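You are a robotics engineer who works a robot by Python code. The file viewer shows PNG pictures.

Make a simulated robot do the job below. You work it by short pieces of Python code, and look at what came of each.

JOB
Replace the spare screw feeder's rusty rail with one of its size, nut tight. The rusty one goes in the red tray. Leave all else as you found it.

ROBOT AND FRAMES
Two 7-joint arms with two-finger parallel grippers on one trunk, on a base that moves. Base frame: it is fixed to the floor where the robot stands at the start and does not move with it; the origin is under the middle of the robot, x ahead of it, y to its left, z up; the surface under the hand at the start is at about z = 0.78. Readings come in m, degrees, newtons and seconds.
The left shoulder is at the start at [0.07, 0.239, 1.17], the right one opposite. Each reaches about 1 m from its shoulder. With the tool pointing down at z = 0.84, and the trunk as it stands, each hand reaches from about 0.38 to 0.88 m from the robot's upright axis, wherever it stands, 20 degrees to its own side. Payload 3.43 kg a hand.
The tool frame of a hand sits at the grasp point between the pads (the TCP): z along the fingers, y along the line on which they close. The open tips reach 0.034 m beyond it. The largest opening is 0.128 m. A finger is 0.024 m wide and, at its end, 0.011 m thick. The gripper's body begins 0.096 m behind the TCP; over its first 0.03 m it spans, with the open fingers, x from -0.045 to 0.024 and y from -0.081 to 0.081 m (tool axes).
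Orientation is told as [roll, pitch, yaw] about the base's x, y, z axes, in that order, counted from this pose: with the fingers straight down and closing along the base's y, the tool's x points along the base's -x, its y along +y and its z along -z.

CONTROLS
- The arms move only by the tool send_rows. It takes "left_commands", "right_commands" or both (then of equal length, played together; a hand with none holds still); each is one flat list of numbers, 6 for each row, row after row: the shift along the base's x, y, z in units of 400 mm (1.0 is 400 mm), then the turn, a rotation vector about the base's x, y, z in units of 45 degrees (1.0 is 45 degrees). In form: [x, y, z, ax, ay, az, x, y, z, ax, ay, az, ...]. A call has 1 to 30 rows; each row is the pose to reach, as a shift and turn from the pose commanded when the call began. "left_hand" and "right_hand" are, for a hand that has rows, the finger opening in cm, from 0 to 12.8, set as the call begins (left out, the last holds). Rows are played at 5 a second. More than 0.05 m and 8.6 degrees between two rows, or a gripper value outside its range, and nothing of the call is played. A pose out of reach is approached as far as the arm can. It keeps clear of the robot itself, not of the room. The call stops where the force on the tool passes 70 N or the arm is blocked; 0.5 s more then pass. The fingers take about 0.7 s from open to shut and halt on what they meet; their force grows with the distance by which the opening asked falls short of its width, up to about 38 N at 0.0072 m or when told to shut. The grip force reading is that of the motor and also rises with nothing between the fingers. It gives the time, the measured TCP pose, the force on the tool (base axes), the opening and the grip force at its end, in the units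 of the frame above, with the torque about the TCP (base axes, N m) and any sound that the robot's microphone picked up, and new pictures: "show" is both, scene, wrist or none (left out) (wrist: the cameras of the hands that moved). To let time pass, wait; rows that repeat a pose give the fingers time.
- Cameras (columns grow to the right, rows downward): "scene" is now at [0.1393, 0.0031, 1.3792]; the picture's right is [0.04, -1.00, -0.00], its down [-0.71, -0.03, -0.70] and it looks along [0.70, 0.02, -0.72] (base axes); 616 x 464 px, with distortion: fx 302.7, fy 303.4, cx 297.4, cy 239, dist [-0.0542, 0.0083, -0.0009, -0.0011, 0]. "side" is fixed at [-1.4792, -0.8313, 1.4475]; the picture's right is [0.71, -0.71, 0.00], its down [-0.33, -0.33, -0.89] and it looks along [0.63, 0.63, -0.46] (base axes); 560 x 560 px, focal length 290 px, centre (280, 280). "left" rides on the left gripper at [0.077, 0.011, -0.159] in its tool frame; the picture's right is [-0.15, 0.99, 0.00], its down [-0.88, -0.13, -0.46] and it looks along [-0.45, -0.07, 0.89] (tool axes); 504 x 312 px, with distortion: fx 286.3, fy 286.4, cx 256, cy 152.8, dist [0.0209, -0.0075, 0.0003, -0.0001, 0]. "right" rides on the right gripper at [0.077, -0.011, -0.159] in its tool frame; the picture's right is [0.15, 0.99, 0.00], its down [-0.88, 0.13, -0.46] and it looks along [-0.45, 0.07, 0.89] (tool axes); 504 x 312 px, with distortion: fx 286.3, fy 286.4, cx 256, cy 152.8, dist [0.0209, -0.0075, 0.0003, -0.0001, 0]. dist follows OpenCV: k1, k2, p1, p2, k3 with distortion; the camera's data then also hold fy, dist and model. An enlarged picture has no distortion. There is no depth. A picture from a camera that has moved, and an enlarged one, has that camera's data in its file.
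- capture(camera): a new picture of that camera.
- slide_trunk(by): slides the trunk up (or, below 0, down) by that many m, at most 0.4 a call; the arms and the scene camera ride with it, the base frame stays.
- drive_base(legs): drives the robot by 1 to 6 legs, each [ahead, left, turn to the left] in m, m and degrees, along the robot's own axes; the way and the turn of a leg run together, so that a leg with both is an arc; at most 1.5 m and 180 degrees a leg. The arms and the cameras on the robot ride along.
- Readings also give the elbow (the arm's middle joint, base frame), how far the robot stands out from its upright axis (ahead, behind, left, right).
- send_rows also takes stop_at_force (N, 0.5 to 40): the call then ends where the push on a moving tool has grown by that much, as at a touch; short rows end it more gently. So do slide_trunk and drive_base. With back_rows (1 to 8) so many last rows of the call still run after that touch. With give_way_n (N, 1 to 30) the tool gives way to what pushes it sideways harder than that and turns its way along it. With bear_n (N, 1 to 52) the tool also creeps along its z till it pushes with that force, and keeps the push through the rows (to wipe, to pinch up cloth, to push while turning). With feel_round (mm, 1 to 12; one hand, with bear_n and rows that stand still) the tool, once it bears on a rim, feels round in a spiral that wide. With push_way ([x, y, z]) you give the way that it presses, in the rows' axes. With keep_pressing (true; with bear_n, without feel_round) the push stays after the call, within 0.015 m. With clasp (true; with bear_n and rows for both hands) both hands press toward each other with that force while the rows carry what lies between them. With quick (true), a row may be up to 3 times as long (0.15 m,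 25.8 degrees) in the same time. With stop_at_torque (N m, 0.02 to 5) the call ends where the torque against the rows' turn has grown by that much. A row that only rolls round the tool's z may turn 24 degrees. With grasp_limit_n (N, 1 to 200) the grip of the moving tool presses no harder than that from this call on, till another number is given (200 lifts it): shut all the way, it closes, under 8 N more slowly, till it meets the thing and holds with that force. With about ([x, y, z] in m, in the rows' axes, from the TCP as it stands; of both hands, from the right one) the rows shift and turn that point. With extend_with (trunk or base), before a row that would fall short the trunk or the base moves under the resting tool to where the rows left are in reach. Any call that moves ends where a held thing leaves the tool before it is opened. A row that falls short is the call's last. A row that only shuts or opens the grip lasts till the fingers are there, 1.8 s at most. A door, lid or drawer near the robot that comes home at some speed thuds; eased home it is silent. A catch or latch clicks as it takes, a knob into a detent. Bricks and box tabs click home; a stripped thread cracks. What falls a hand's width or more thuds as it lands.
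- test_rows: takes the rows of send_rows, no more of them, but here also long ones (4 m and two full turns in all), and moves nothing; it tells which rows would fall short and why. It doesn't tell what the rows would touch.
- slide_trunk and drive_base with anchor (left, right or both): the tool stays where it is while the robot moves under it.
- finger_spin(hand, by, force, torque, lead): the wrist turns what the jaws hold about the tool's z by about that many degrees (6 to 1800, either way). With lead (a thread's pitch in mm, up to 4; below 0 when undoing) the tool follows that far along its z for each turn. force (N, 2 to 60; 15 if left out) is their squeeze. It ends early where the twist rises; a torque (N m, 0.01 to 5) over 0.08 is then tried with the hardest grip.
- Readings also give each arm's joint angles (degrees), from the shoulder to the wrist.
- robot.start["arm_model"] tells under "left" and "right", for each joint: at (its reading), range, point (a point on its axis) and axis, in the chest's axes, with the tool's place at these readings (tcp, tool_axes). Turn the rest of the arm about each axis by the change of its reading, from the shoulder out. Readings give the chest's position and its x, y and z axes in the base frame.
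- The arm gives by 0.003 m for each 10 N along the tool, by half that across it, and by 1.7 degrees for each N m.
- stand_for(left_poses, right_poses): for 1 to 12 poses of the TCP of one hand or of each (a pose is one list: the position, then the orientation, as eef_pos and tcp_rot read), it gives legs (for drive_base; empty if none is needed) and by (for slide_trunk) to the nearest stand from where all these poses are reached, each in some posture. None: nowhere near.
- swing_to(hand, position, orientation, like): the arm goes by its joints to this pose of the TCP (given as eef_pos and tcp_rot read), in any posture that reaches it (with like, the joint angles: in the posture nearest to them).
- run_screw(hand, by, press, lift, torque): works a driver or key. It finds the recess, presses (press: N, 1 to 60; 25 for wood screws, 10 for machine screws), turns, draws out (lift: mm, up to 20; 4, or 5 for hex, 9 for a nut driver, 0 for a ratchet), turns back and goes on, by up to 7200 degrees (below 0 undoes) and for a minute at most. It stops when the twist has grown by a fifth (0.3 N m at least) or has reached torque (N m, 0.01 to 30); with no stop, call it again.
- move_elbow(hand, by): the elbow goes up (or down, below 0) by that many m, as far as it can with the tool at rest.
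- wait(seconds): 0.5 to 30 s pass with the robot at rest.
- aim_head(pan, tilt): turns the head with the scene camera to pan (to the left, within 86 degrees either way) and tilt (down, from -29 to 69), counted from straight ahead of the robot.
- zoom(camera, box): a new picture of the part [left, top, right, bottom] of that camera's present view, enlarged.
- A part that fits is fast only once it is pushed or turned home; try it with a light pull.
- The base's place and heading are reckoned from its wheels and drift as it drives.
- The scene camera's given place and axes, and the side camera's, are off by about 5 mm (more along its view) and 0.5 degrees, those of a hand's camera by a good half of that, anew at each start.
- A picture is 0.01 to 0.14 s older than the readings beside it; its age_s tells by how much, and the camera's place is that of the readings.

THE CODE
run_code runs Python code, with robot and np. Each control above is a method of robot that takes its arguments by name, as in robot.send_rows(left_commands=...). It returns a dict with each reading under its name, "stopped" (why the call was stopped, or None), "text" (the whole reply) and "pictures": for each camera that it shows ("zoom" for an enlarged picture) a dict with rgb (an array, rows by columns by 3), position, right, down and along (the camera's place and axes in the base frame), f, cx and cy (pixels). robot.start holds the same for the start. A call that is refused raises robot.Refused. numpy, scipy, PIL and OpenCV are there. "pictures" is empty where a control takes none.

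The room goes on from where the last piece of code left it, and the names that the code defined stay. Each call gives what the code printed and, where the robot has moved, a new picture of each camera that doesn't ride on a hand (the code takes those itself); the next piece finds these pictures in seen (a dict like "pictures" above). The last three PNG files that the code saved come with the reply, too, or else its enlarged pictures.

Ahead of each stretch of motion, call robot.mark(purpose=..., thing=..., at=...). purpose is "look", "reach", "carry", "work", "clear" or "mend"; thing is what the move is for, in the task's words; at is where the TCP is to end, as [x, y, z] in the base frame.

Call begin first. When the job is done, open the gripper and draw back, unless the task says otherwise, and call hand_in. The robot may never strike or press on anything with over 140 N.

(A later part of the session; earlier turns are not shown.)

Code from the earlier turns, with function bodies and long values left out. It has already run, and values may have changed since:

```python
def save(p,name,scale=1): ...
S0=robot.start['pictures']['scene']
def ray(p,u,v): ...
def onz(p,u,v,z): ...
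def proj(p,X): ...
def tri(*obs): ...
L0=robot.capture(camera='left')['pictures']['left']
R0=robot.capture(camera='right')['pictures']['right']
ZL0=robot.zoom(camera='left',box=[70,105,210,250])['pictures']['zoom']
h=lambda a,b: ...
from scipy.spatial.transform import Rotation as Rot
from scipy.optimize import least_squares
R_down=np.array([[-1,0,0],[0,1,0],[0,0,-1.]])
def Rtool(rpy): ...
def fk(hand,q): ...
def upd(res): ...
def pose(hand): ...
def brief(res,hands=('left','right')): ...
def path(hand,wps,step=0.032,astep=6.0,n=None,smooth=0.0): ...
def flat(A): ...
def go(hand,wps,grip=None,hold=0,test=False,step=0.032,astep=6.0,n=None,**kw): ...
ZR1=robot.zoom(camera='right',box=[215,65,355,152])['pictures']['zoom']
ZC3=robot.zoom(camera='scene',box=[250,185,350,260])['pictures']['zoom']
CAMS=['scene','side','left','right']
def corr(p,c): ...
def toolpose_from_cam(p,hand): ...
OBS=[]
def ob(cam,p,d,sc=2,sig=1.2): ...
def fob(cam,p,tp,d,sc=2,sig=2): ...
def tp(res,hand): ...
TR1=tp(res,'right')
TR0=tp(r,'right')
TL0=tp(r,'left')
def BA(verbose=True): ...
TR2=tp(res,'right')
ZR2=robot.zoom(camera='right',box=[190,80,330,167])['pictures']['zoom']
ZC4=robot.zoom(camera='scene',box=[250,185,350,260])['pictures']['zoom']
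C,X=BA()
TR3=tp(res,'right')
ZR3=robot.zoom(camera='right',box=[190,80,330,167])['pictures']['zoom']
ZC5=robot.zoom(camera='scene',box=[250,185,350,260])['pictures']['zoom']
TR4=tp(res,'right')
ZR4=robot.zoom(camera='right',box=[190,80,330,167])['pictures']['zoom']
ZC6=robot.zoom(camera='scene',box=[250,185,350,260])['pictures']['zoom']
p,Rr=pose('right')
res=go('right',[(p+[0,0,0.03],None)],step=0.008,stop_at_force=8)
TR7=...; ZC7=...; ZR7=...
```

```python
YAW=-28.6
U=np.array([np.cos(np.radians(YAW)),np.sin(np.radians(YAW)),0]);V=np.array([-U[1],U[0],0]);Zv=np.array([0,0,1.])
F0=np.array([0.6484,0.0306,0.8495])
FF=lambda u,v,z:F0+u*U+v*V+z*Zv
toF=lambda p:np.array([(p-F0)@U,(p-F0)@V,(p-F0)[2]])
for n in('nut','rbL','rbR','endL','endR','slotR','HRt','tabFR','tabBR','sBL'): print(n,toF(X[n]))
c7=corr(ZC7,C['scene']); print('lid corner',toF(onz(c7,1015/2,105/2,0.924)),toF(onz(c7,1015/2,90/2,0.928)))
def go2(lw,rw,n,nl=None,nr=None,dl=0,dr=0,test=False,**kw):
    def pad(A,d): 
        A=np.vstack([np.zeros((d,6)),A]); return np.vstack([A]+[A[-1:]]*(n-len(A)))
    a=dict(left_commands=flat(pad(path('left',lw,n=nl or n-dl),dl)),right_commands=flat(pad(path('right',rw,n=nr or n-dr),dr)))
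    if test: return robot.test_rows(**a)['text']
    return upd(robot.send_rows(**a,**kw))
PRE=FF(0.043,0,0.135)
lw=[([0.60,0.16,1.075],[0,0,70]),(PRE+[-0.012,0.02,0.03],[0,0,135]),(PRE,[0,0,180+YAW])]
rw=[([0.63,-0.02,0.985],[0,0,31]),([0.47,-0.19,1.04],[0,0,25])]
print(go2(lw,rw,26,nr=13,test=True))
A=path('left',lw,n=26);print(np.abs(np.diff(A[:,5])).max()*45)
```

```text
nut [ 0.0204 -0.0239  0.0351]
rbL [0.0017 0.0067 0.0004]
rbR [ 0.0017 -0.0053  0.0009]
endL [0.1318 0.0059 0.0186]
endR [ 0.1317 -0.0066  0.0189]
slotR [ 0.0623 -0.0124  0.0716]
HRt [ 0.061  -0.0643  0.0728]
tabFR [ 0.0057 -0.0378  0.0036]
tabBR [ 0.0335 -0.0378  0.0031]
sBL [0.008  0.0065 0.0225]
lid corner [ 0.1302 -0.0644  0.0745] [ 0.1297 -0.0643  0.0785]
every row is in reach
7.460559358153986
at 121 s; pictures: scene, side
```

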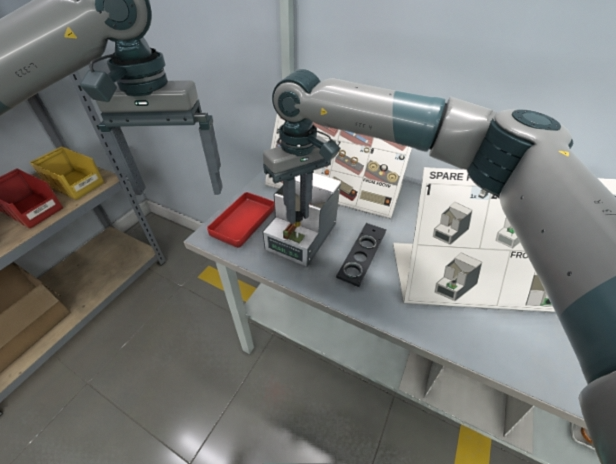

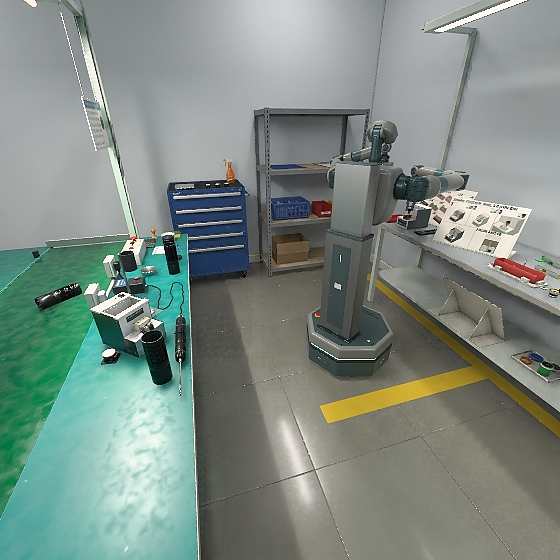

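```python
robot.mark(purpose='reach',thing='rusty rail',at=[float(x) for x in FF(0.043,0,0.040)])
res=go2(lw,rw,26,nr=13,left_hand=3.2)
brief(res)
TL1=tp(res,'left')
L1=robot.capture(camera='left')['pictures']['left']; save(L1,'a.png',2)
ZC8=robot.zoom(camera='scene',box=[250,185,350,260])['pictures']['zoom']; save(ZC8,'b.png',2)
R8=robot.capture(camera='right')['pictures']['right']; save(R8,'c.png',2)
```

```text
t 127.0 stopped: None
left eef_pos=[0.6833, 0.0095, 0.9868] tcp_rot=[-0.3, -0.3, 151.3] ft_force=[0.3, 0.5, -0.2] ft_torque=[0.0, 0.02, 0.0] width=0.0319 grasp_force=0.1 joint angles=[100.4, 11.0, -99.3, 73.8, -78.3, 86.2, 32.8] elbow=[0.4909, 0.2894, 1.244]
right eef_pos=[0.4696, -0.1908, 1.0396] tcp_rot=[0.0, -0.2, 25.5] ft_force=[0.5, 0.8, -0.4] ft_torque=[0.01, -0.01, 0.05] width=0.0246 grasp_force=37.0 joint angles=[97.6, 44.2, -80.1, 126.5, -76.8, 98.8, -121.6] elbow=[0.3932, -0.5169, 1.2217]
  | left joints allow a turn about the tool's z of: [200.0, -140.0]
  | right joints allow a turn about the tool's z of: [300.0, -50.0]
  | robot x, y, heading: [0.0008, -0.0017, 0.1]
at 127 s; pictures: scene, side, a.png, b.png, c.png
```

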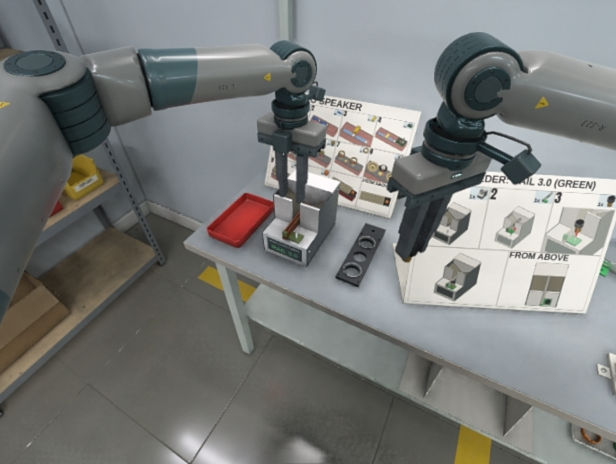

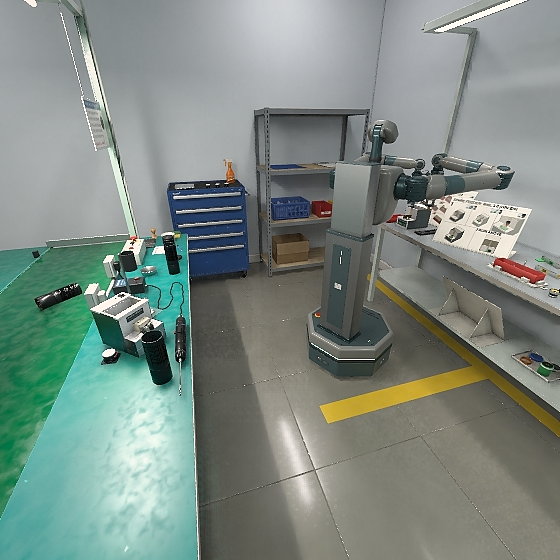

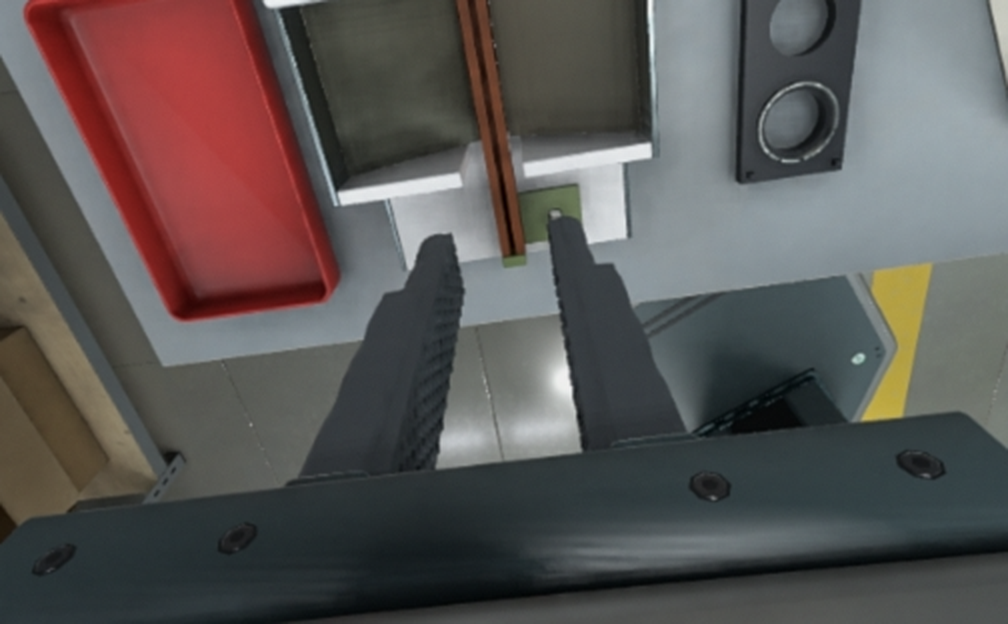

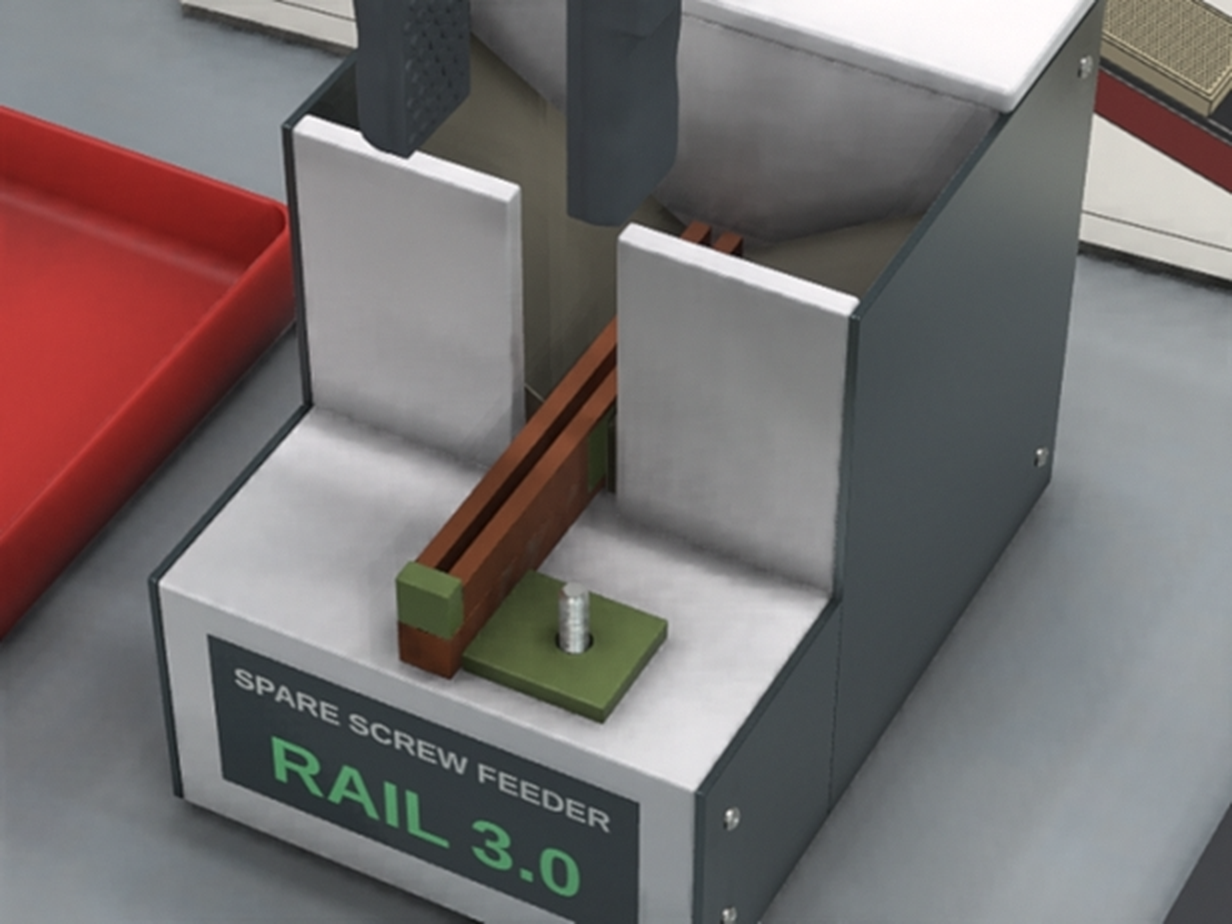

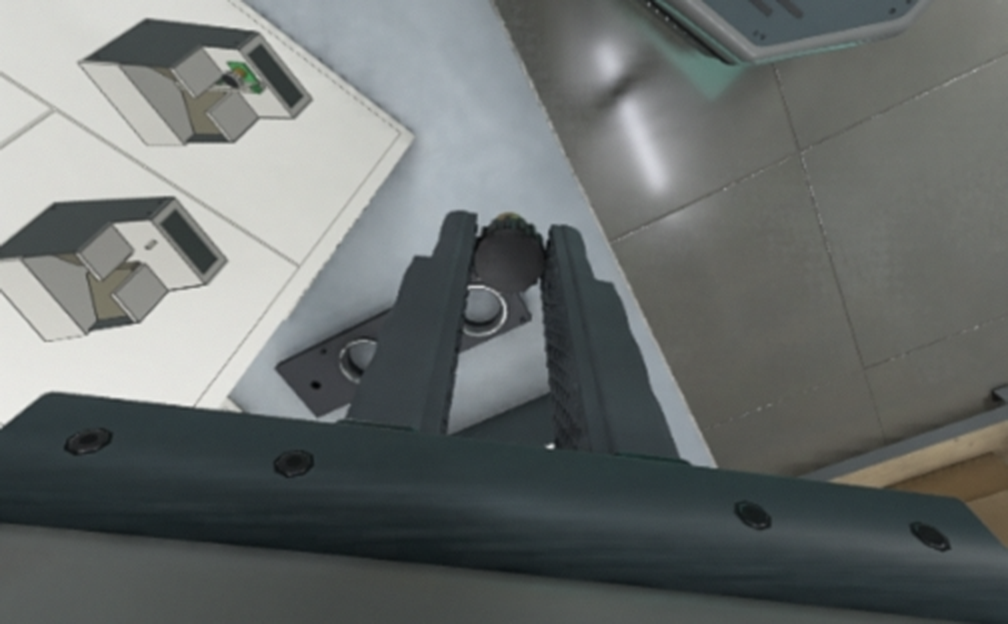

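```python
ZL1=robot.zoom(camera='left',box=[155,40,335,152])['pictures']['zoom']; save(ZL1,'a.png',2)
ZS8=robot.zoom(camera='side',box=[392,195,432,235])['pictures']['zoom']; save(ZS8,'b.png',2)
for p,t in ((R0,TR0),(ZR1,TR1),(ZR2,TR2),(ZR3,TR3),(ZR7,TR7),(L0,TL0),(ZL1,TL1)):
    print(t[1].T@(p['position']-t[0]), t[1].T@p['along'], t[1].T@p['right'])
for p in (S0,ZC3,ZC4,ZC5,ZC7,ZC8): print(p['position'],p['along'])
```

```text
[ 0.0795 -0.0101 -0.1591] [-0.4515  0.0672  0.8898] [ 0.1456  0.9893 -0.0008]
[ 0.0804 -0.0114 -0.16  ] [-0.4512  0.0659  0.89  ] [0.1446 0.9894 0.0001]
[ 0.079  -0.0121 -0.158 ] [-0.4501  0.0668  0.8905] [0.1467 0.9892 0.    ]
[ 0.0803 -0.0111 -0.1578] [-0.4524  0.0655  0.8895] [0.1462 0.9892 0.0015]
[ 0.0784 -0.0098 -0.1597] [-0.451   0.0669  0.89  ] [ 0.1467  0.9891 -0.    ]
[ 0.0765  0.0121 -0.1583] [-0.4503 -0.0687  0.8902] [-0.1467  0.9891  0.0022]
[ 0.0769  0.0117 -0.1575] [-0.4503 -0.0652  0.8905] [-0.1474  0.9892 -0.002 ]
[0.1393 0.0031 1.3792] [ 0.6984  0.0248 -0.7153]
[0.1403 0.0012 1.3784] [ 0.7026 -0.0012 -0.7116]
[0.1404 0.0012 1.3784] [ 0.7025 -0.0012 -0.7117]
[0.1403 0.0012 1.3784] [ 0.7025 -0.0012 -0.7117]
[0.1404 0.0012 1.3784] [ 0.7025 -0.0012 -0.7117]
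[ 0.1401 -0.0013  1.3801] [ 0.7027  0.0001 -0.7115]
at 127 s; pictures: a.png, b.png
```

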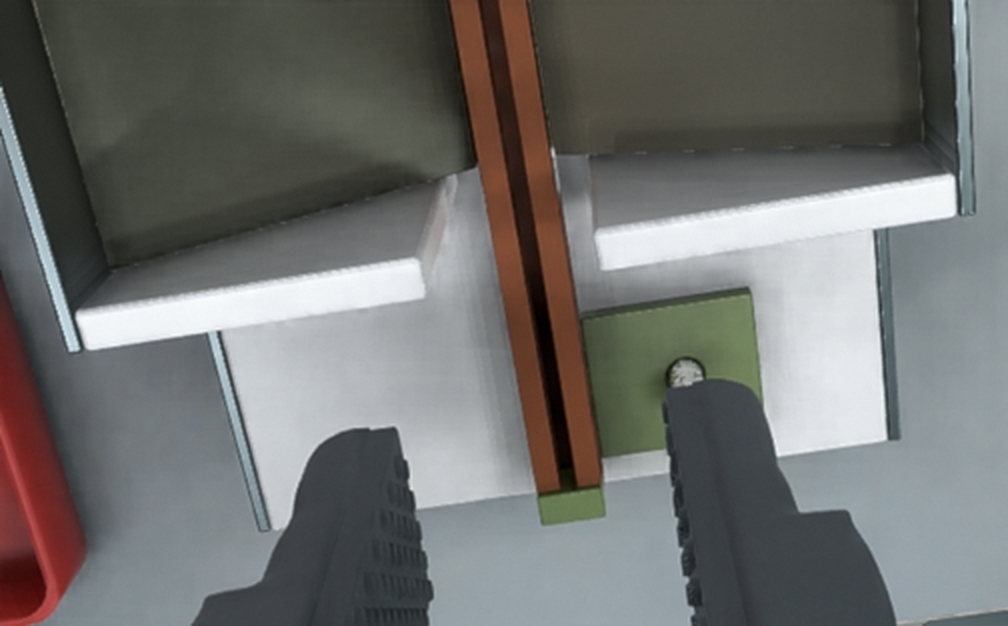

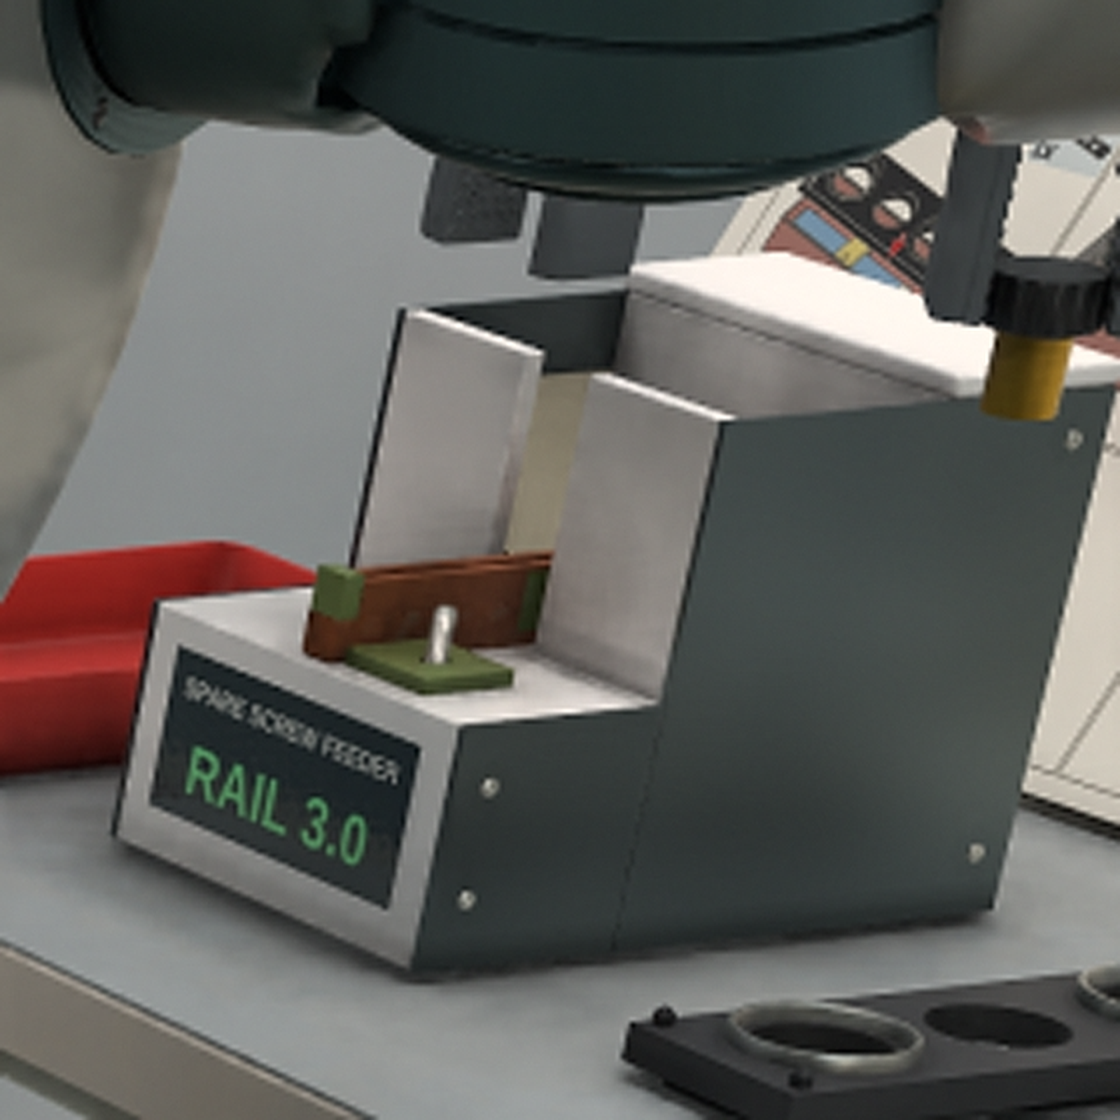

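```python
MOUNT={}
def camB(p):
    B=np.stack([p['right'],p['down'],p['along']],1); U_,_,Vt=np.linalg.svd(B);return U_@Vt
def _m(s):
    B=np.array([[-0.1466*s,0.9892,0],[-0.8808,-0.1305*s,-0.4552],[-0.4503,-0.0667*s,0.8904]]).T
    U_,_,Vt=np.linalg.svd(B);return U_@Vt,np.array([0.077,0.011*s,-0.159])
MOUNT=dict(left=_m(1),right=_m(-1))
def tool_of(p,hand):
    B,t=MOUNT[hand];R=camB(p)@B.T;return np.array(p['position'])-R@t,R
for p,t,hd in ((R0,TR0,'right'),(ZR1,TR1,'right'),(ZR2,TR2,'right'),(ZR3,TR3,'right'),(ZR4,TR4,'right'),(ZR7,TR7,'right'),(L0,TL0,'left'),(ZL1,TL1,'left')):
    a,R=tool_of(p,hd);print(hd,a,(a-t[0])*1000,np.degrees(Rot.from_matrix(R@t[1].T).as_rotvec()))
PAR0=dict(W=.0635,D=.060,H=.0735,S=.012,TW=.005,su=.0205,sv=-.024,sh=.019,nh=.035,
  hv=.024,rw=.006,rf=.018,re=.110,rh=.020,sz=.023,sw=.006,sf=.0185,sb=.0125,ta=.014,tb=.014,tr=.014,tt=.004,fx=.0115,fz=.034,fy=0.0008)
def feeder_pt(n,q):
    W,D,H,S,TW=q['W'],q['D'],q['H'],q['S'],q['TW']
    return dict(FL=(0,W,0),FR=(0,-W,0),HLb=(D,W,0),HRb=(D,-W,0),HLt=(D,W,H),HRt=(D,-W,H),slotR=(D,-S,H),slotL=(D,S,H),slotRb=(D+TW,-S,H),slotLb=(D+TW,S,H),
      stud=(q['su'],q['sv'],q['sh']),nut=(q['su'],q['sv'],q['nh'])).get(n)
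def rail_pt(n,q):
    hv,rw,sw=q['hv'],q['rw'],q['sw']
    return dict(rbL=(-q['rf'],hv+rw,0),rbR=(-q['rf'],hv-rw,0),endL=(q['re'],hv+rw,q['rh']),endR=(q['re'],hv-rw,q['rh']),
      sFL=(-q['sf'],hv+sw,q['sz']),sFR=(-q['sf'],hv-sw,q['sz']),sBL=(-q['sb'],hv+sw,q['sz']),sBR=(-q['sb'],hv-sw,q['sz']),
      tabFR=(-q['ta'],-q['tr'],q['tt']),tabBR=(q['tb'],-q['tr'],q['tt']),tabFL=(-q['ta'],hv-rw,q['tt']),tabBL=(q['tb'],hv-rw,q['tt']),hole=(0,0,q['tt'])).get(n)
Rz=lambda a:np.array([[np.cos(a),-np.sin(a),0],[np.sin(a),np.cos(a),0],[0,0,1.]])
def fproj(pos,B,p,Xw):
    c=(Xw-pos)@B;x,y=c[0]/c[2],c[1]/c[2]
    if 'dist' in p:
        k1,k2,p1,p2,k3=p['dist'];r2=x*x+y*y;g=1+k1*r2+k2*r2*r2
        x,y=x*g+2*p1*x*y+p2*(r2+2*x*x),y*g+p1*(r2+2*y*y)+2*p2*x*y
    return np.array([p['f']*x+p['cx'],p.get('fy',p['f'])*y+p['cy']])
ob('left',ZL1,dict(FL=(259,531),FR=(900,439),HLt=(68,351),HRt=(975,214),slotL=(425,297),slotR=(602,270),slotLb=(418,258),slotRb=(596,231),tabBR=(750,293),sFL=(543,526),sFR=(606,516),sBL=(539,494),sBR=(604,486),hole=(686,377)),sig=1.2)
ob('scene',ZC8,dict(FL=(148,579),FR=(703,793),HRb=(840,600),HRt=(857,319),HLb=(303,404),HLt=(283,126),slotR=(618,237),slotL=(511,196),tabFR=(602,709),tabBR=(668,623),sFL=(396,576),sFR=(450,592),sBR=(463,577),sBL=(409,560),rbL=(400,659),rbR=(451,677),stud=(574,590),hole=(574,641),endL=(697,221),endR=(745,238)))
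ob('right',ZR7,dict(tabFR=(527,152),tabBR=(327,238),hole=(468,294),HRb=(50,112)),sig=1.5)
ob('right',ZR3,dict(tabFR=(355,101),sFR=(672,163),sFL=(787,180),sBL=(775,232),sBR=(660,216),rbR=(653,99),rbL=(759,114)),sig=1.5)
ob('scene',ZC4,dict(nut=(581,519),tabFR=(610,702),sFL=(403,569),FL=(156,572),FR=(711,786),HRb=(848,594),HRt=(866,312),HLt=(292,118)))
ob('side',ZS8,dict(FR=(460,726),FL=(156,601),HRt=(726,421),HRb=(661,706),HLt=(399,309),slotR=(592,375),stud=(446,609),tabFR=(419,680),tabBR=(514,673)),sig=1.5)
# finger marks: (camera, picture, hand picture giving the tool pose, hand, width, corners)
FO=[]
def fo(cam,p,hp,hand,w,d,sig=2,sc=2):
    for (sx,sy),(u,v) in d.items(): FO.append((cam,p,hp,hand,w,sx,sy,(u+0.5)/sc-0.5,(v+0.5)/sc-0.5,sig))
fo('scene',ZC3,ZR1,'right',.0499,{(1,1):(434,289),(-1,1):(497,221),(1,-1):(689,383)})
fo('right',ZR1,ZR1,'right',.0499,{(1,1):(565,356),(1,-1):(39,278)})
fo('right',R0,R0,'right',.1279,{(1,-1):(328,191),(1,1):(694,245),(-1,-1):(327,252)},sig=1)
fo('left',L0,L0,'left',.1282,{(1,1):(687,201),(-1,1):(688,258)},sig=1)
fo('left',ZL0,L0,'left',.1282,{(1,-1):(585,90),(-1,-1):(625,213)})
fo('right',ZR2,ZR2,'right',.0348,{(1,1):(667,237),(1,-1):(297,183)})
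fo('scene',ZC4,ZR2,'right',.0348,{(1,1):(469,549),(1,-1):(638,613),(-1,1):(527,481)})
fo('left',ZL1,ZL1,'left',.0319,{(1,-1):(398,427),(1,1):(667,389)})
fo('scene',ZC8,ZL1,'left',.0319,{(-1,-1):(406,157),(1,-1):(470,93),(-1,1):(567,216)})
fo('side',ZS8,ZL1,'left',.0319,{(-1,-1):(440,243),(1,-1):(520,238),(-1,1):(528,274)},sig=2)
key=lambda cam,p:(cam,)+tuple(np.round(p['position'],4))
def BA2():
    keys=sorted({key(o[0],o[1]) for o in OBS+FO}|{key(o[3],o[2]) for o in FO}); pn=list(PAR0)
    x0=np.r_[np.zeros(24),F0,np.radians(YAW),0,0,0,[PAR0[k] for k in pn],np.zeros(6*len(keys))]
    sg=np.r_[([.004,.004,.007]+[np.radians(.45)]*3)*2,([.0025,.0025,.004]+[np.radians(.27)]*3)*2]
    Bs={id(o[1]):camB(o[1]) for o in OBS+FO}
    psg=np.array([{'fx':.001,'fz':.0007,'fy':.0007}.get(k,.004) for k in pn])
    def f(x,full=False):
        C={c:x[6*i:6*i+6] for i,c in enumerate(CAMS)};q=dict(zip(pn,x[31:31+len(pn)]));N=x[31+len(pn):].reshape(-1,6)
        RF=Rz(x[27]);RR=Rz(x[27]+x[30]);O=x[24:27];OR=O+RF@[q['su']+x[28],q['sv']+x[29],0];cache={};out=[]
        NR=Rot.from_rotvec(N[:,3:]).as_matrix();CR={c:Rot.from_rotvec(C[c][3:]).as_matrix() for c in CAMS}
        def cp(cam,p):
            if id(p) not in cache:
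                i=keys.index(key(cam,p));B=NR[i]@Bs[id(p)];cache[id(p)]=(p['position']+N[i,:3]+B@C[cam][:3],B@CR[cam])
            return cache[id(p)]
        for cam,p,n,u,v,s in OBS:
            a=feeder_pt(n,q);Xw=O+RF@a if a is not None else OR+RR@rail_pt(n,q)
            out+=list((fproj(*cp(cam,p),p,Xw)-[u,v])/s)
        for cam,p,hp,hand,w,sx,sy,u,v,s in FO:
            i=keys.index(key(hand,hp));R=NR[i]@Bs[id(hp)]@MOUNT[hand][0].T;t=hp['position']+N[i,:3]-R@MOUNT[hand][1]
            out+=list((fproj(*cp(cam,p),p,t+R@[sx*q['fx'],sy*(w/2+q['fy']),q['fz']])-[u,v])/s)
        if full: return C,q,dict(zip(keys,N)),np.array(out)
        return np.r_[out,x[:24]/sg,x[28:30]/.0005,x[30]/.01,(x[31:31+len(pn)]-x0[31:31+len(pn)])/psg,(N/([.0007]*3+[np.radians(.1)]*3)).ravel()]
    s=least_squares(f,x0,x_scale=0.001,loss='soft_l1',f_scale=1.5,max_nfev=25)
    C,q,N,rr=f(s.x,True)
    for c in CAMS: print(c,C[c][:3]*1000,np.degrees(C[c][3:]))
    print('feeder',s.x[24:27],np.degrees(s.x[27]),'rail off',s.x[28:30],np.degrees(s.x[30]))
    print({k:round(float(v)*1000,1) for k,v in q.items()})
    for k,v in N.items(): print(k[0],np.array(k[1:]),v[:3]*1000,np.degrees(v[3:]))
    print('rms',np.sqrt(np.mean(rr**2)))
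    for i,o in enumerate(OBS+FO):
        e=rr[2*i:2*i+2]
        if np.linalg.norm(e)>2: print('res',i,o[0],o[2] if i<len(OBS) else o[5:7],e)
    return C,q,N,s.x[24:31]
C,Q,NN,FP=BA2()
```

```text
right [ 0.4923 -0.171   1.0961] [-2.269   0.9905  0.1729] [ 0.0606 -0.0711 -0.058 ]
right [ 0.6496 -0.0019  0.9775] [-3.097   1.0622  1.05  ] [-0.0203 -0.0466 -0.1137]
right [0.6518 0.0013 0.9112] [-2.3178  0.0355 -1.0466] [0.0017 0.0066 0.0095]
right [ 0.6526 -0.0004  0.9114] [-2.6871  1.0917 -1.0034] [-0.1225 -0.0852 -0.0223]
right [ 0.6544 -0.0003  0.9179] [-0.2009  1.361   1.276 ] [ 0.0551 -0.0803 -0.1198]
right [ 0.6536 -0.0006  0.9483] [-1.7357  0.4251  0.8101] [ 0.0318 -0.0361  0.0065]
left [0.5661 0.2074 1.089 ] [ 0.5619  0.7475 -0.6183] [-0.1281 -0.008  -0.0062]
left [0.6828 0.0087 0.9852] [-0.5163 -0.7741 -1.5527] [-0.0992  0.0592 -0.0415]
scene [ 2.0048 10.9773 -2.8198] [ 0.0885 -0.1107  0.1031]
side [0.3648 0.8228 0.4367] [-0.1091 -0.3651  0.003 ]
left [ 2.7272 -0.2909  2.5809] [0.1521 0.1022 0.0871]
right [1.2966 1.7588 1.0697] [-0.1112 -0.2147 -0.1254]
feeder [0.6467 0.0312 0.8485] -28.41881253247574 rail off [-0.0002 -0.    ] 0.02997042708504283
{'W': 63.5, 'D': 60.9, 'H': 73.8, 'S': 12.4, 'TW': 5.5, 'su': 20.9, 'sv': -23.9, 'sh': 18.4, 'nh': 36.1, 'hv': 24.0, 'rw': 5.9, 'rf': 17.4, 're': 110.4, 'rh': 21.3, 'sz': 23.8, 'sw': 5.8, 'sf': 17.5, 'sb': 11.9, 'ta': 13.6, 'tb': 13.7, 'tr': 13.8, 'tt': 4.3, 'fx': 11.3, 'fz': 33.8, 'fy': 0.9}
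left [0.4893 0.2184 1.2481] [-0.0969 -0.0658  0.0992] [-0.0146  0.0145 -0.0224]
left [ 0.7455 -0.0388  1.1438] [-0.1637  0.9374  0.2263] [ 0.0464  0.0098 -0.0044]
right [ 0.4154 -0.1821  1.2551] [-0.2502 -0.0471 -0.0116] [-0.0147  0.0326  0.0079]
right [0.5766 0.0252 1.1365] [-0.164   0.2925 -0.7699] [ 0.016  -0.0026 -0.024 ]
right [0.579  0.0285 1.0702] [ 1.1812 -0.8824  0.4649] [-0.053  -0.0734 -0.0176]
right [0.5793 0.0243 1.0706] [ 0.3768  0.3923 -0.0141] [ 0.0122 -0.0251  0.0157]
right [ 0.5952 -0.0514  1.1075] [-0.3603 -0.5558  0.0198] [-0.0494  0.0302 -0.0061]
scene [0.1393 0.0031 1.3792] [ 0.0591  0.0795 -0.1416] [ 0.0194 -0.0122 -0.0197]
scene [ 0.1401 -0.0013  1.3801] [ 0.0808 -0.0457 -0.1369] [-0.0056  0.0064  0.0154]
scene [0.1403 0.0012 1.3784] [-0.1659 -0.0465  0.1124] [-0.0068  0.005   0.0043]
scene [0.1404 0.0012 1.3784] [-0.1138 -0.0427  0.0704] [ 0.0008 -0.0029  0.0001]
side [-1.4792 -0.8313  1.4475] [ 0.0024 -0.0133 -0.0242] [0.0015 0.0091 0.014 ]
rms 0.5571589991079711
res 51 scene HRt [-1.886   2.3341]
res 92 scene slotL [-1.7463  1.4662]
at 127 s; pictures: none, as the robot has not moved
```

```python
F0=FP[:3].copy();YAW=float(np.degrees(FP[3]));U=np.array([np.cos(FP[3]),np.sin(FP[3]),0]);V=np.array([-U[1],U[0],0])
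def pose(hand):
    p=robot.capture(camera=hand)['pictures'][hand];return tool_of(p,hand)
def rpy(R): return Rot.from_matrix(R@R_down.T).as_euler('xyz',degrees=True)
res=go('left',[(FF(0.043,-0.0005,0.042),[0,0,180+YAW])],grip=2.8,step=0.018,hold=1,stop_at_force=8)
brief(res,['left']);p,Rl=pose('left');print(toF(p),rpy(Rl))
ZL2=robot.zoom(camera='left',box=[155,40,335,152])['pictures']['zoom']; save(ZL2,'a.png',2)
ZC9=robot.zoom(camera='scene',box=[250,185,350,260])['pictures']['zoom']; save(ZC9,'b.png',2)
```

```text
t 131.3 stopped: None
left eef_pos=[0.6853, 0.0105, 0.892] tcp_rot=[-0.2, 0.1, 151.5] ft_force=[0.2, 0.6, -0.1] ft_torque=[0.02, 0.0, -0.01] width=0.0284 grasp_force=0.1 joint angles=[93.3, 10.9, -102.3, 73.9, -83.9, 79.6, 33.7] elbow=[0.4941, 0.2901, 1.1878]
  | left joints allow a turn about the tool's z of: [200.0, -140.0]
  | robot x, y, heading: [0.0008, -0.0017, 0.1]
[0.0441 0.0003 0.0418] [ -0.0752  -0.0558 151.5957]
at 131 s; pictures: scene, side, a.png, b.png
```

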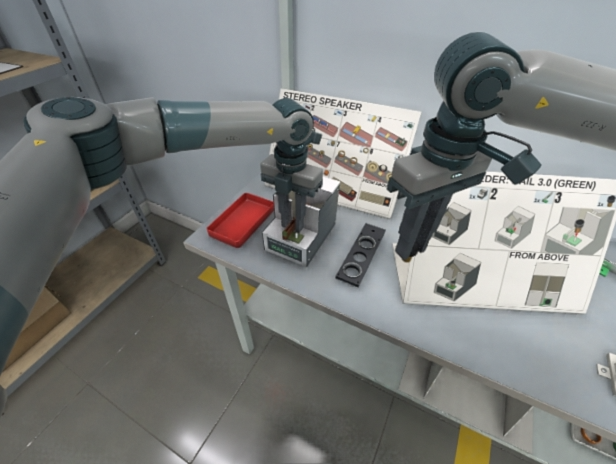

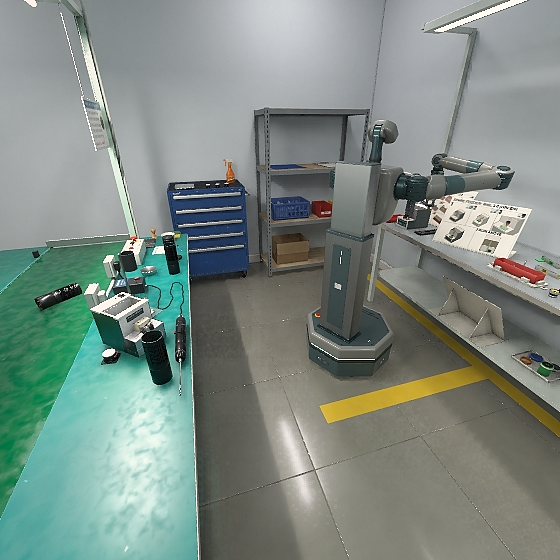

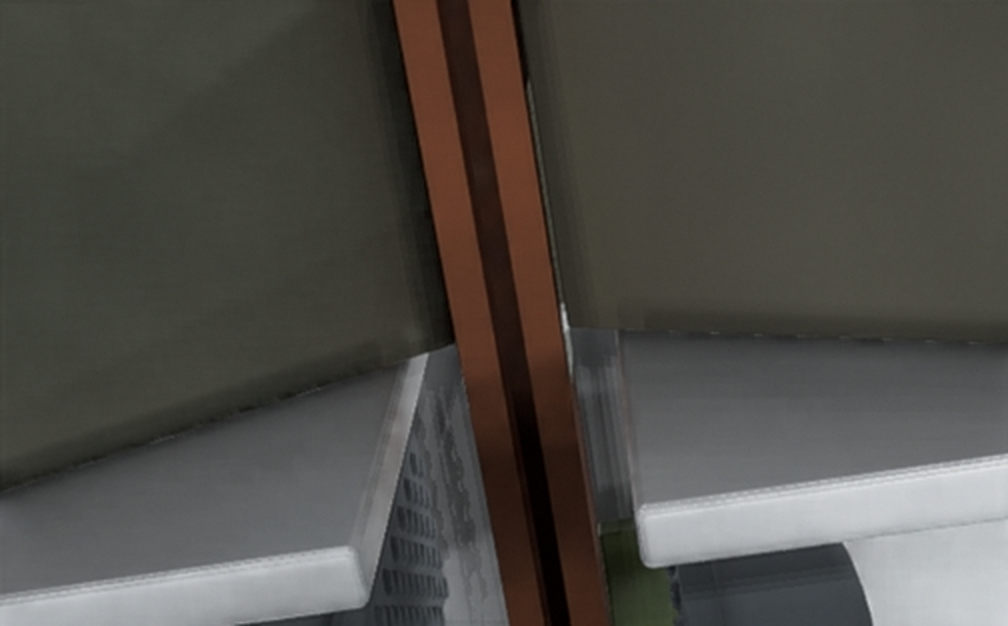

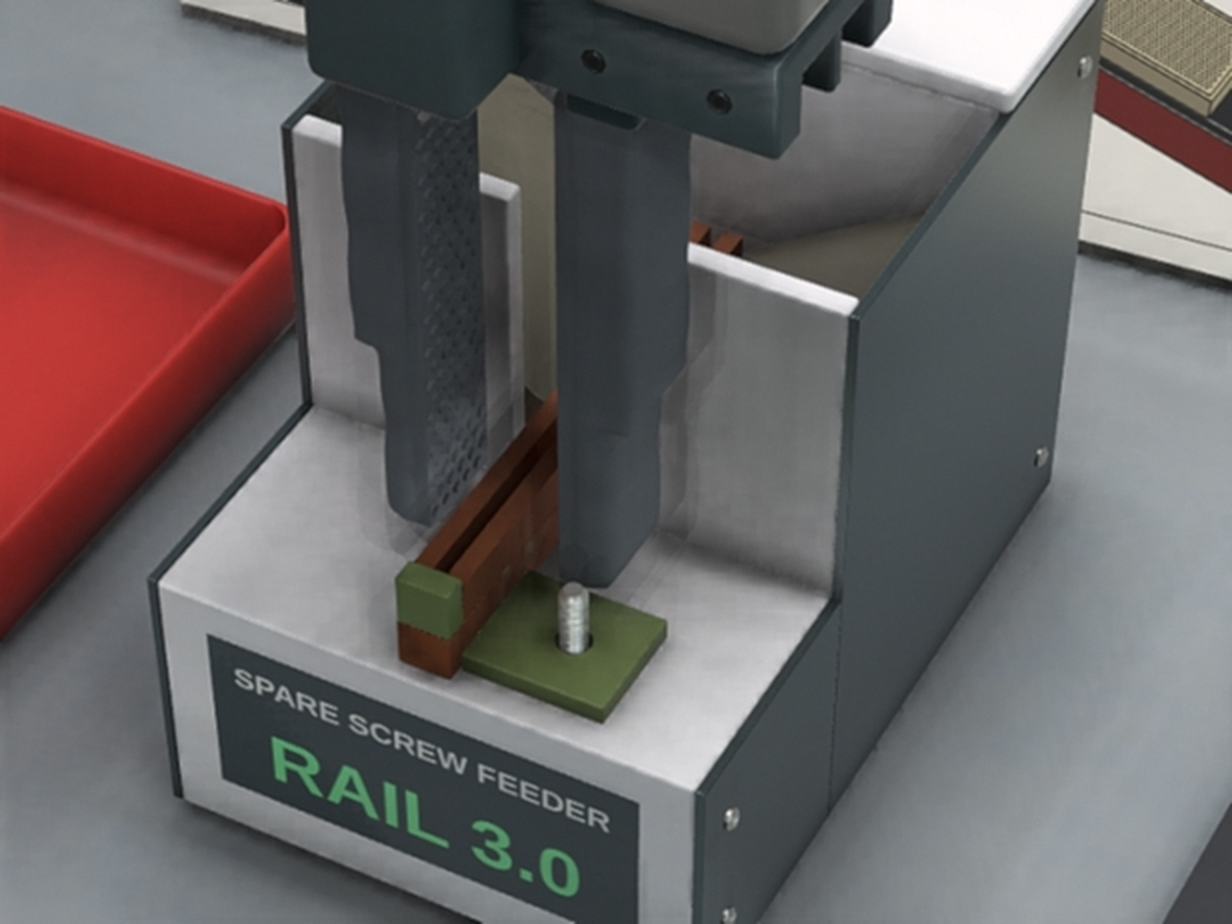

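```python
res=upd(robot.send_rows(left_commands=flat([[0]*6]),left_hand=0))
brief(res,['left'])
REF0=dict(L=robot.capture(camera='left')['pictures']['left'],C=robot.zoom(camera='scene',box=[250,185,350,260])['pictures']['zoom'])
p,Rl=pose('left');print(toF(p),rpy(Rl))
if 0.008<res['left_width']<0.015:
    robot.mark(purpose='carry',thing='rusty rail to the red tray',at=[0.772,0.176,0.835])
    res=go('left',[(p+[0,0,0.026],None)],step=0.007,stop_at_force=10)
    brief(res,['left']);p,Rl=pose('left');print(toF(p),rpy(Rl))
    REF1=dict(L=robot.capture(camera='left')['pictures']['left'],C=robot.zoom(camera='scene',box=[250,185,350,260])['pictures']['zoom'],
      ZL=robot.zoom(camera='left',box=[175,70,335,170])['pictures']['zoom'],S=robot.zoom(camera='side',box=[392,195,432,235])['pictures']['zoom'])
    save(REF1['L'],'a.png',2);save(REF1['C'],'b.png',2);save(REF1['S'],'c.png',1.5)
```

```text
t 131.8 stopped: None
left eef_pos=[0.6854, 0.0108, 0.8921] tcp_rot=[0.3, 0.1, 151.7] ft_force=[0.2, -0.1, 1.2] ft_torque=[0.02, -0.02, 0.0] width=0.0113 grasp_force=38.3 joint angles=[93.2, 11.1, -102.1, 73.9, -83.7, 79.4, 33.5] elbow=[0.4945, 0.293, 1.1856]
  | left joints allow a turn about the tool's z of: [200.0, -140.0]
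  | robot x, y, heading: [0.0008, -0.0017, 0.1]
[ 0.0434 -0.0006  0.0431] [  0.3919   0.0164 151.5612]
t 133.5 stopped: None
left eef_pos=[0.6858, 0.0105, 0.9178] tcp_rot=[0.3, 0.1, 151.6] ft_force=[0.1, 0.4, -2.3] ft_torque=[0.04, -0.01, 0.0] width=0.0114 grasp_force=38.7 joint angles=[95.1, 11.5, -101.0, 74.4, -82.4, 81.3, 33.5] elbow=[0.4974, 0.2897, 1.2027]
  | left joints allow a turn about the tool's z of: [200.0, -140.0]
  | robot x, y, heading: [0.0008, -0.0017, 0.1]
[ 0.0443 -0.      0.068 ] [  0.4484   0.1232 151.4997]
at 133 s; pictures: scene, side, a.png, b.png, c.png
```

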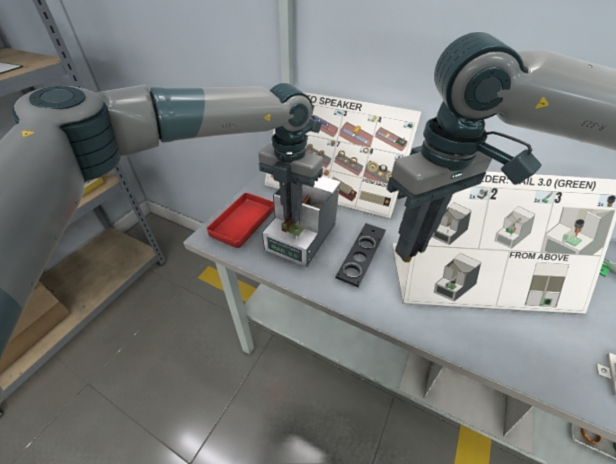

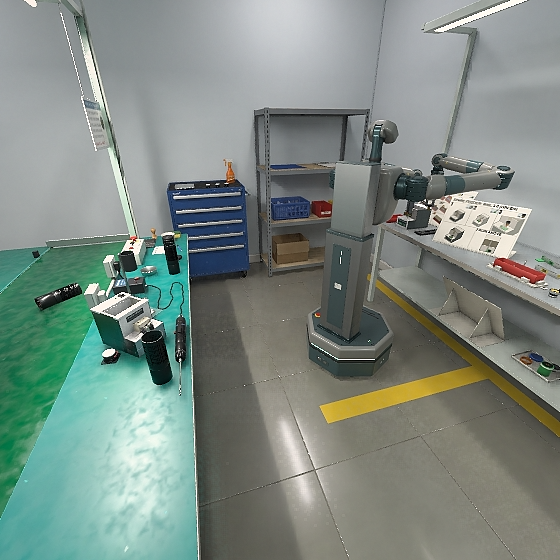

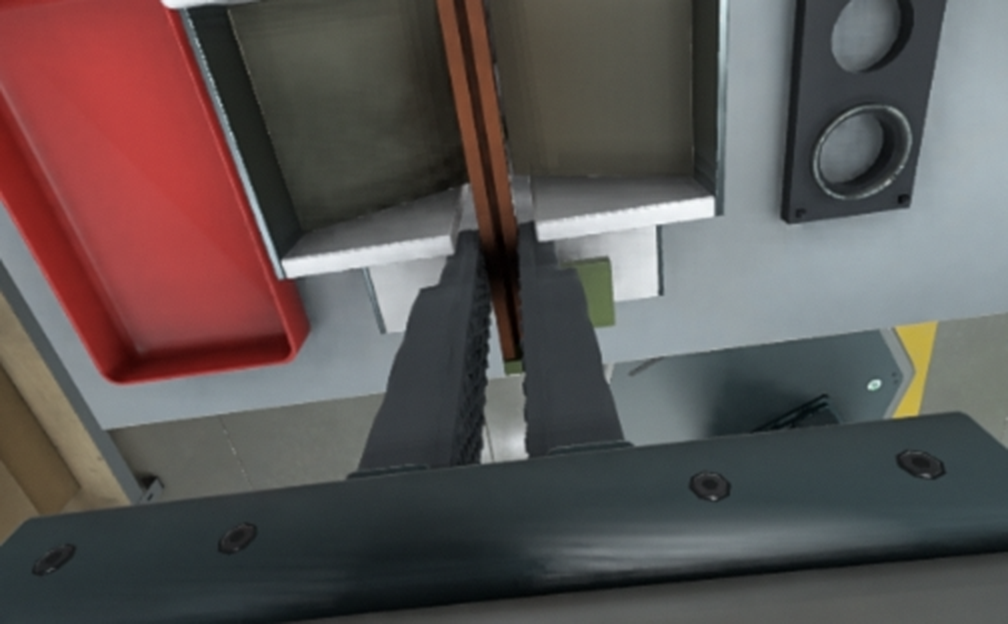

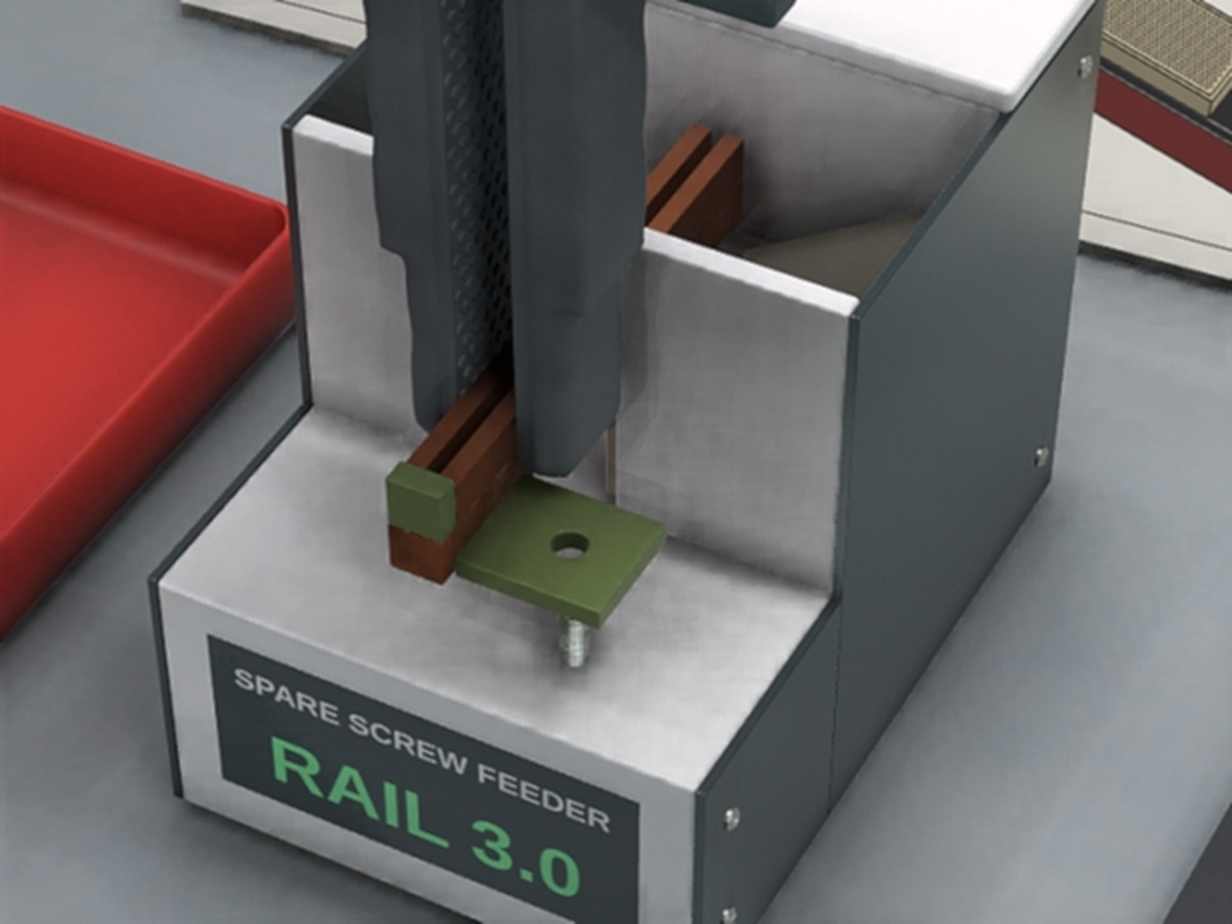

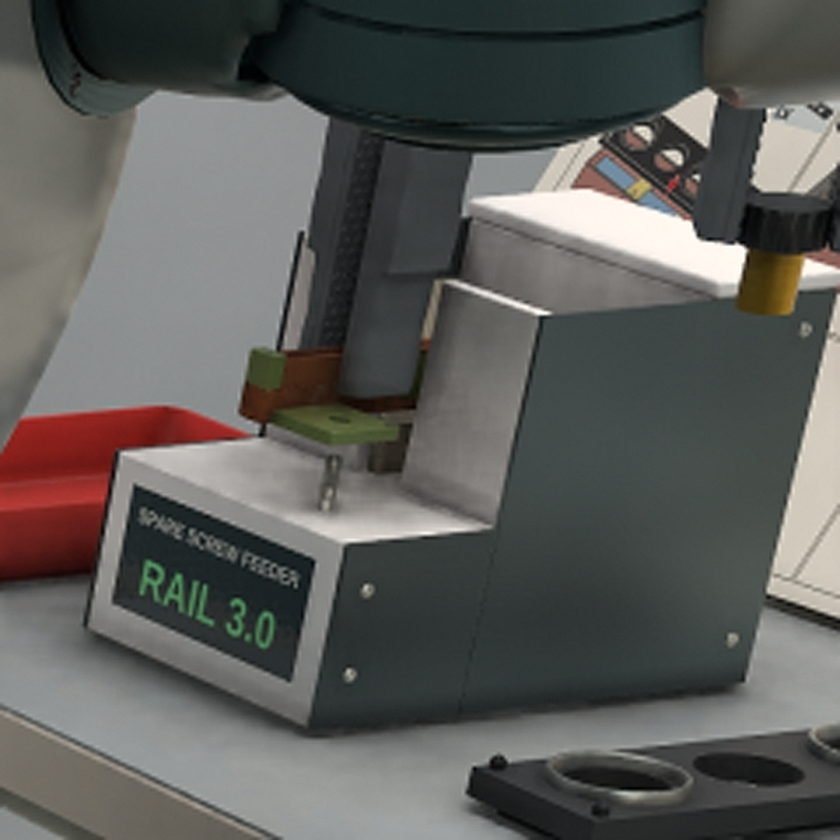

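```python
cl0=corr(L0,C['left']);cl1=corr(L1,C['left'])
a=tri((cl0,472/2,272/2),(cl1,338/2,298/2));b=tri((cl0,578/2,308/2),(cl1,174/2,318/2));print(a,b,toF(a[0]),toF(b[0]))
O=[0,0,180+YAW]
wp=[(FF(0.030,0,0.085),O),(FF(0.028,0,0.135),O),(FF(0.030,0.05,0.155),O),(FF(0.038,0.15,0.125),O),(FF(0.040,0.190,0.06),O),(FF(0.040,0.191,-0.006),O)]
print(go('left',wp,test=True,step=0.028))
res=go('left',wp,step=0.028)
brief(res,['left'])
L3=robot.capture(camera='left')['pictures']['left']; save(L3,'a.png',2)
save(robot.zoom(camera='scene',box=[195,170,315,260])['pictures']['zoom'],'b.png',1.5)
```

```text
(array([0.6778, 0.1584, 0.7956]), [0.0016, 0.0016]) (array([0.7295, 0.2484, 0.8001]), [0.0052, 0.0052]) [-0.0332  0.1267 -0.0529] [-0.0305  0.2304 -0.0484]
every row is in reach
t 138.1 stopped: None
left eef_pos=[0.7713, 0.1802, 0.8433] tcp_rot=[-0.3, 0.1, 151.4] ft_force=[-0.2, -0.6, -1.7] ft_torque=[0.03, 0.05, 0.01] width=0.0114 grasp_force=37.7 joint angles=[87.6, 19.9, -101.1, 57.5, -85.9, 78.4, 9.0] elbow=[0.4822, 0.3534, 1.1453]
  | left joints allow a turn about the tool's z of: [180.0, -160.0]
  | robot x, y, heading: [0.0008, -0.0017, 0.1]
at 138 s; pictures: scene, side, a.png, b.png
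```

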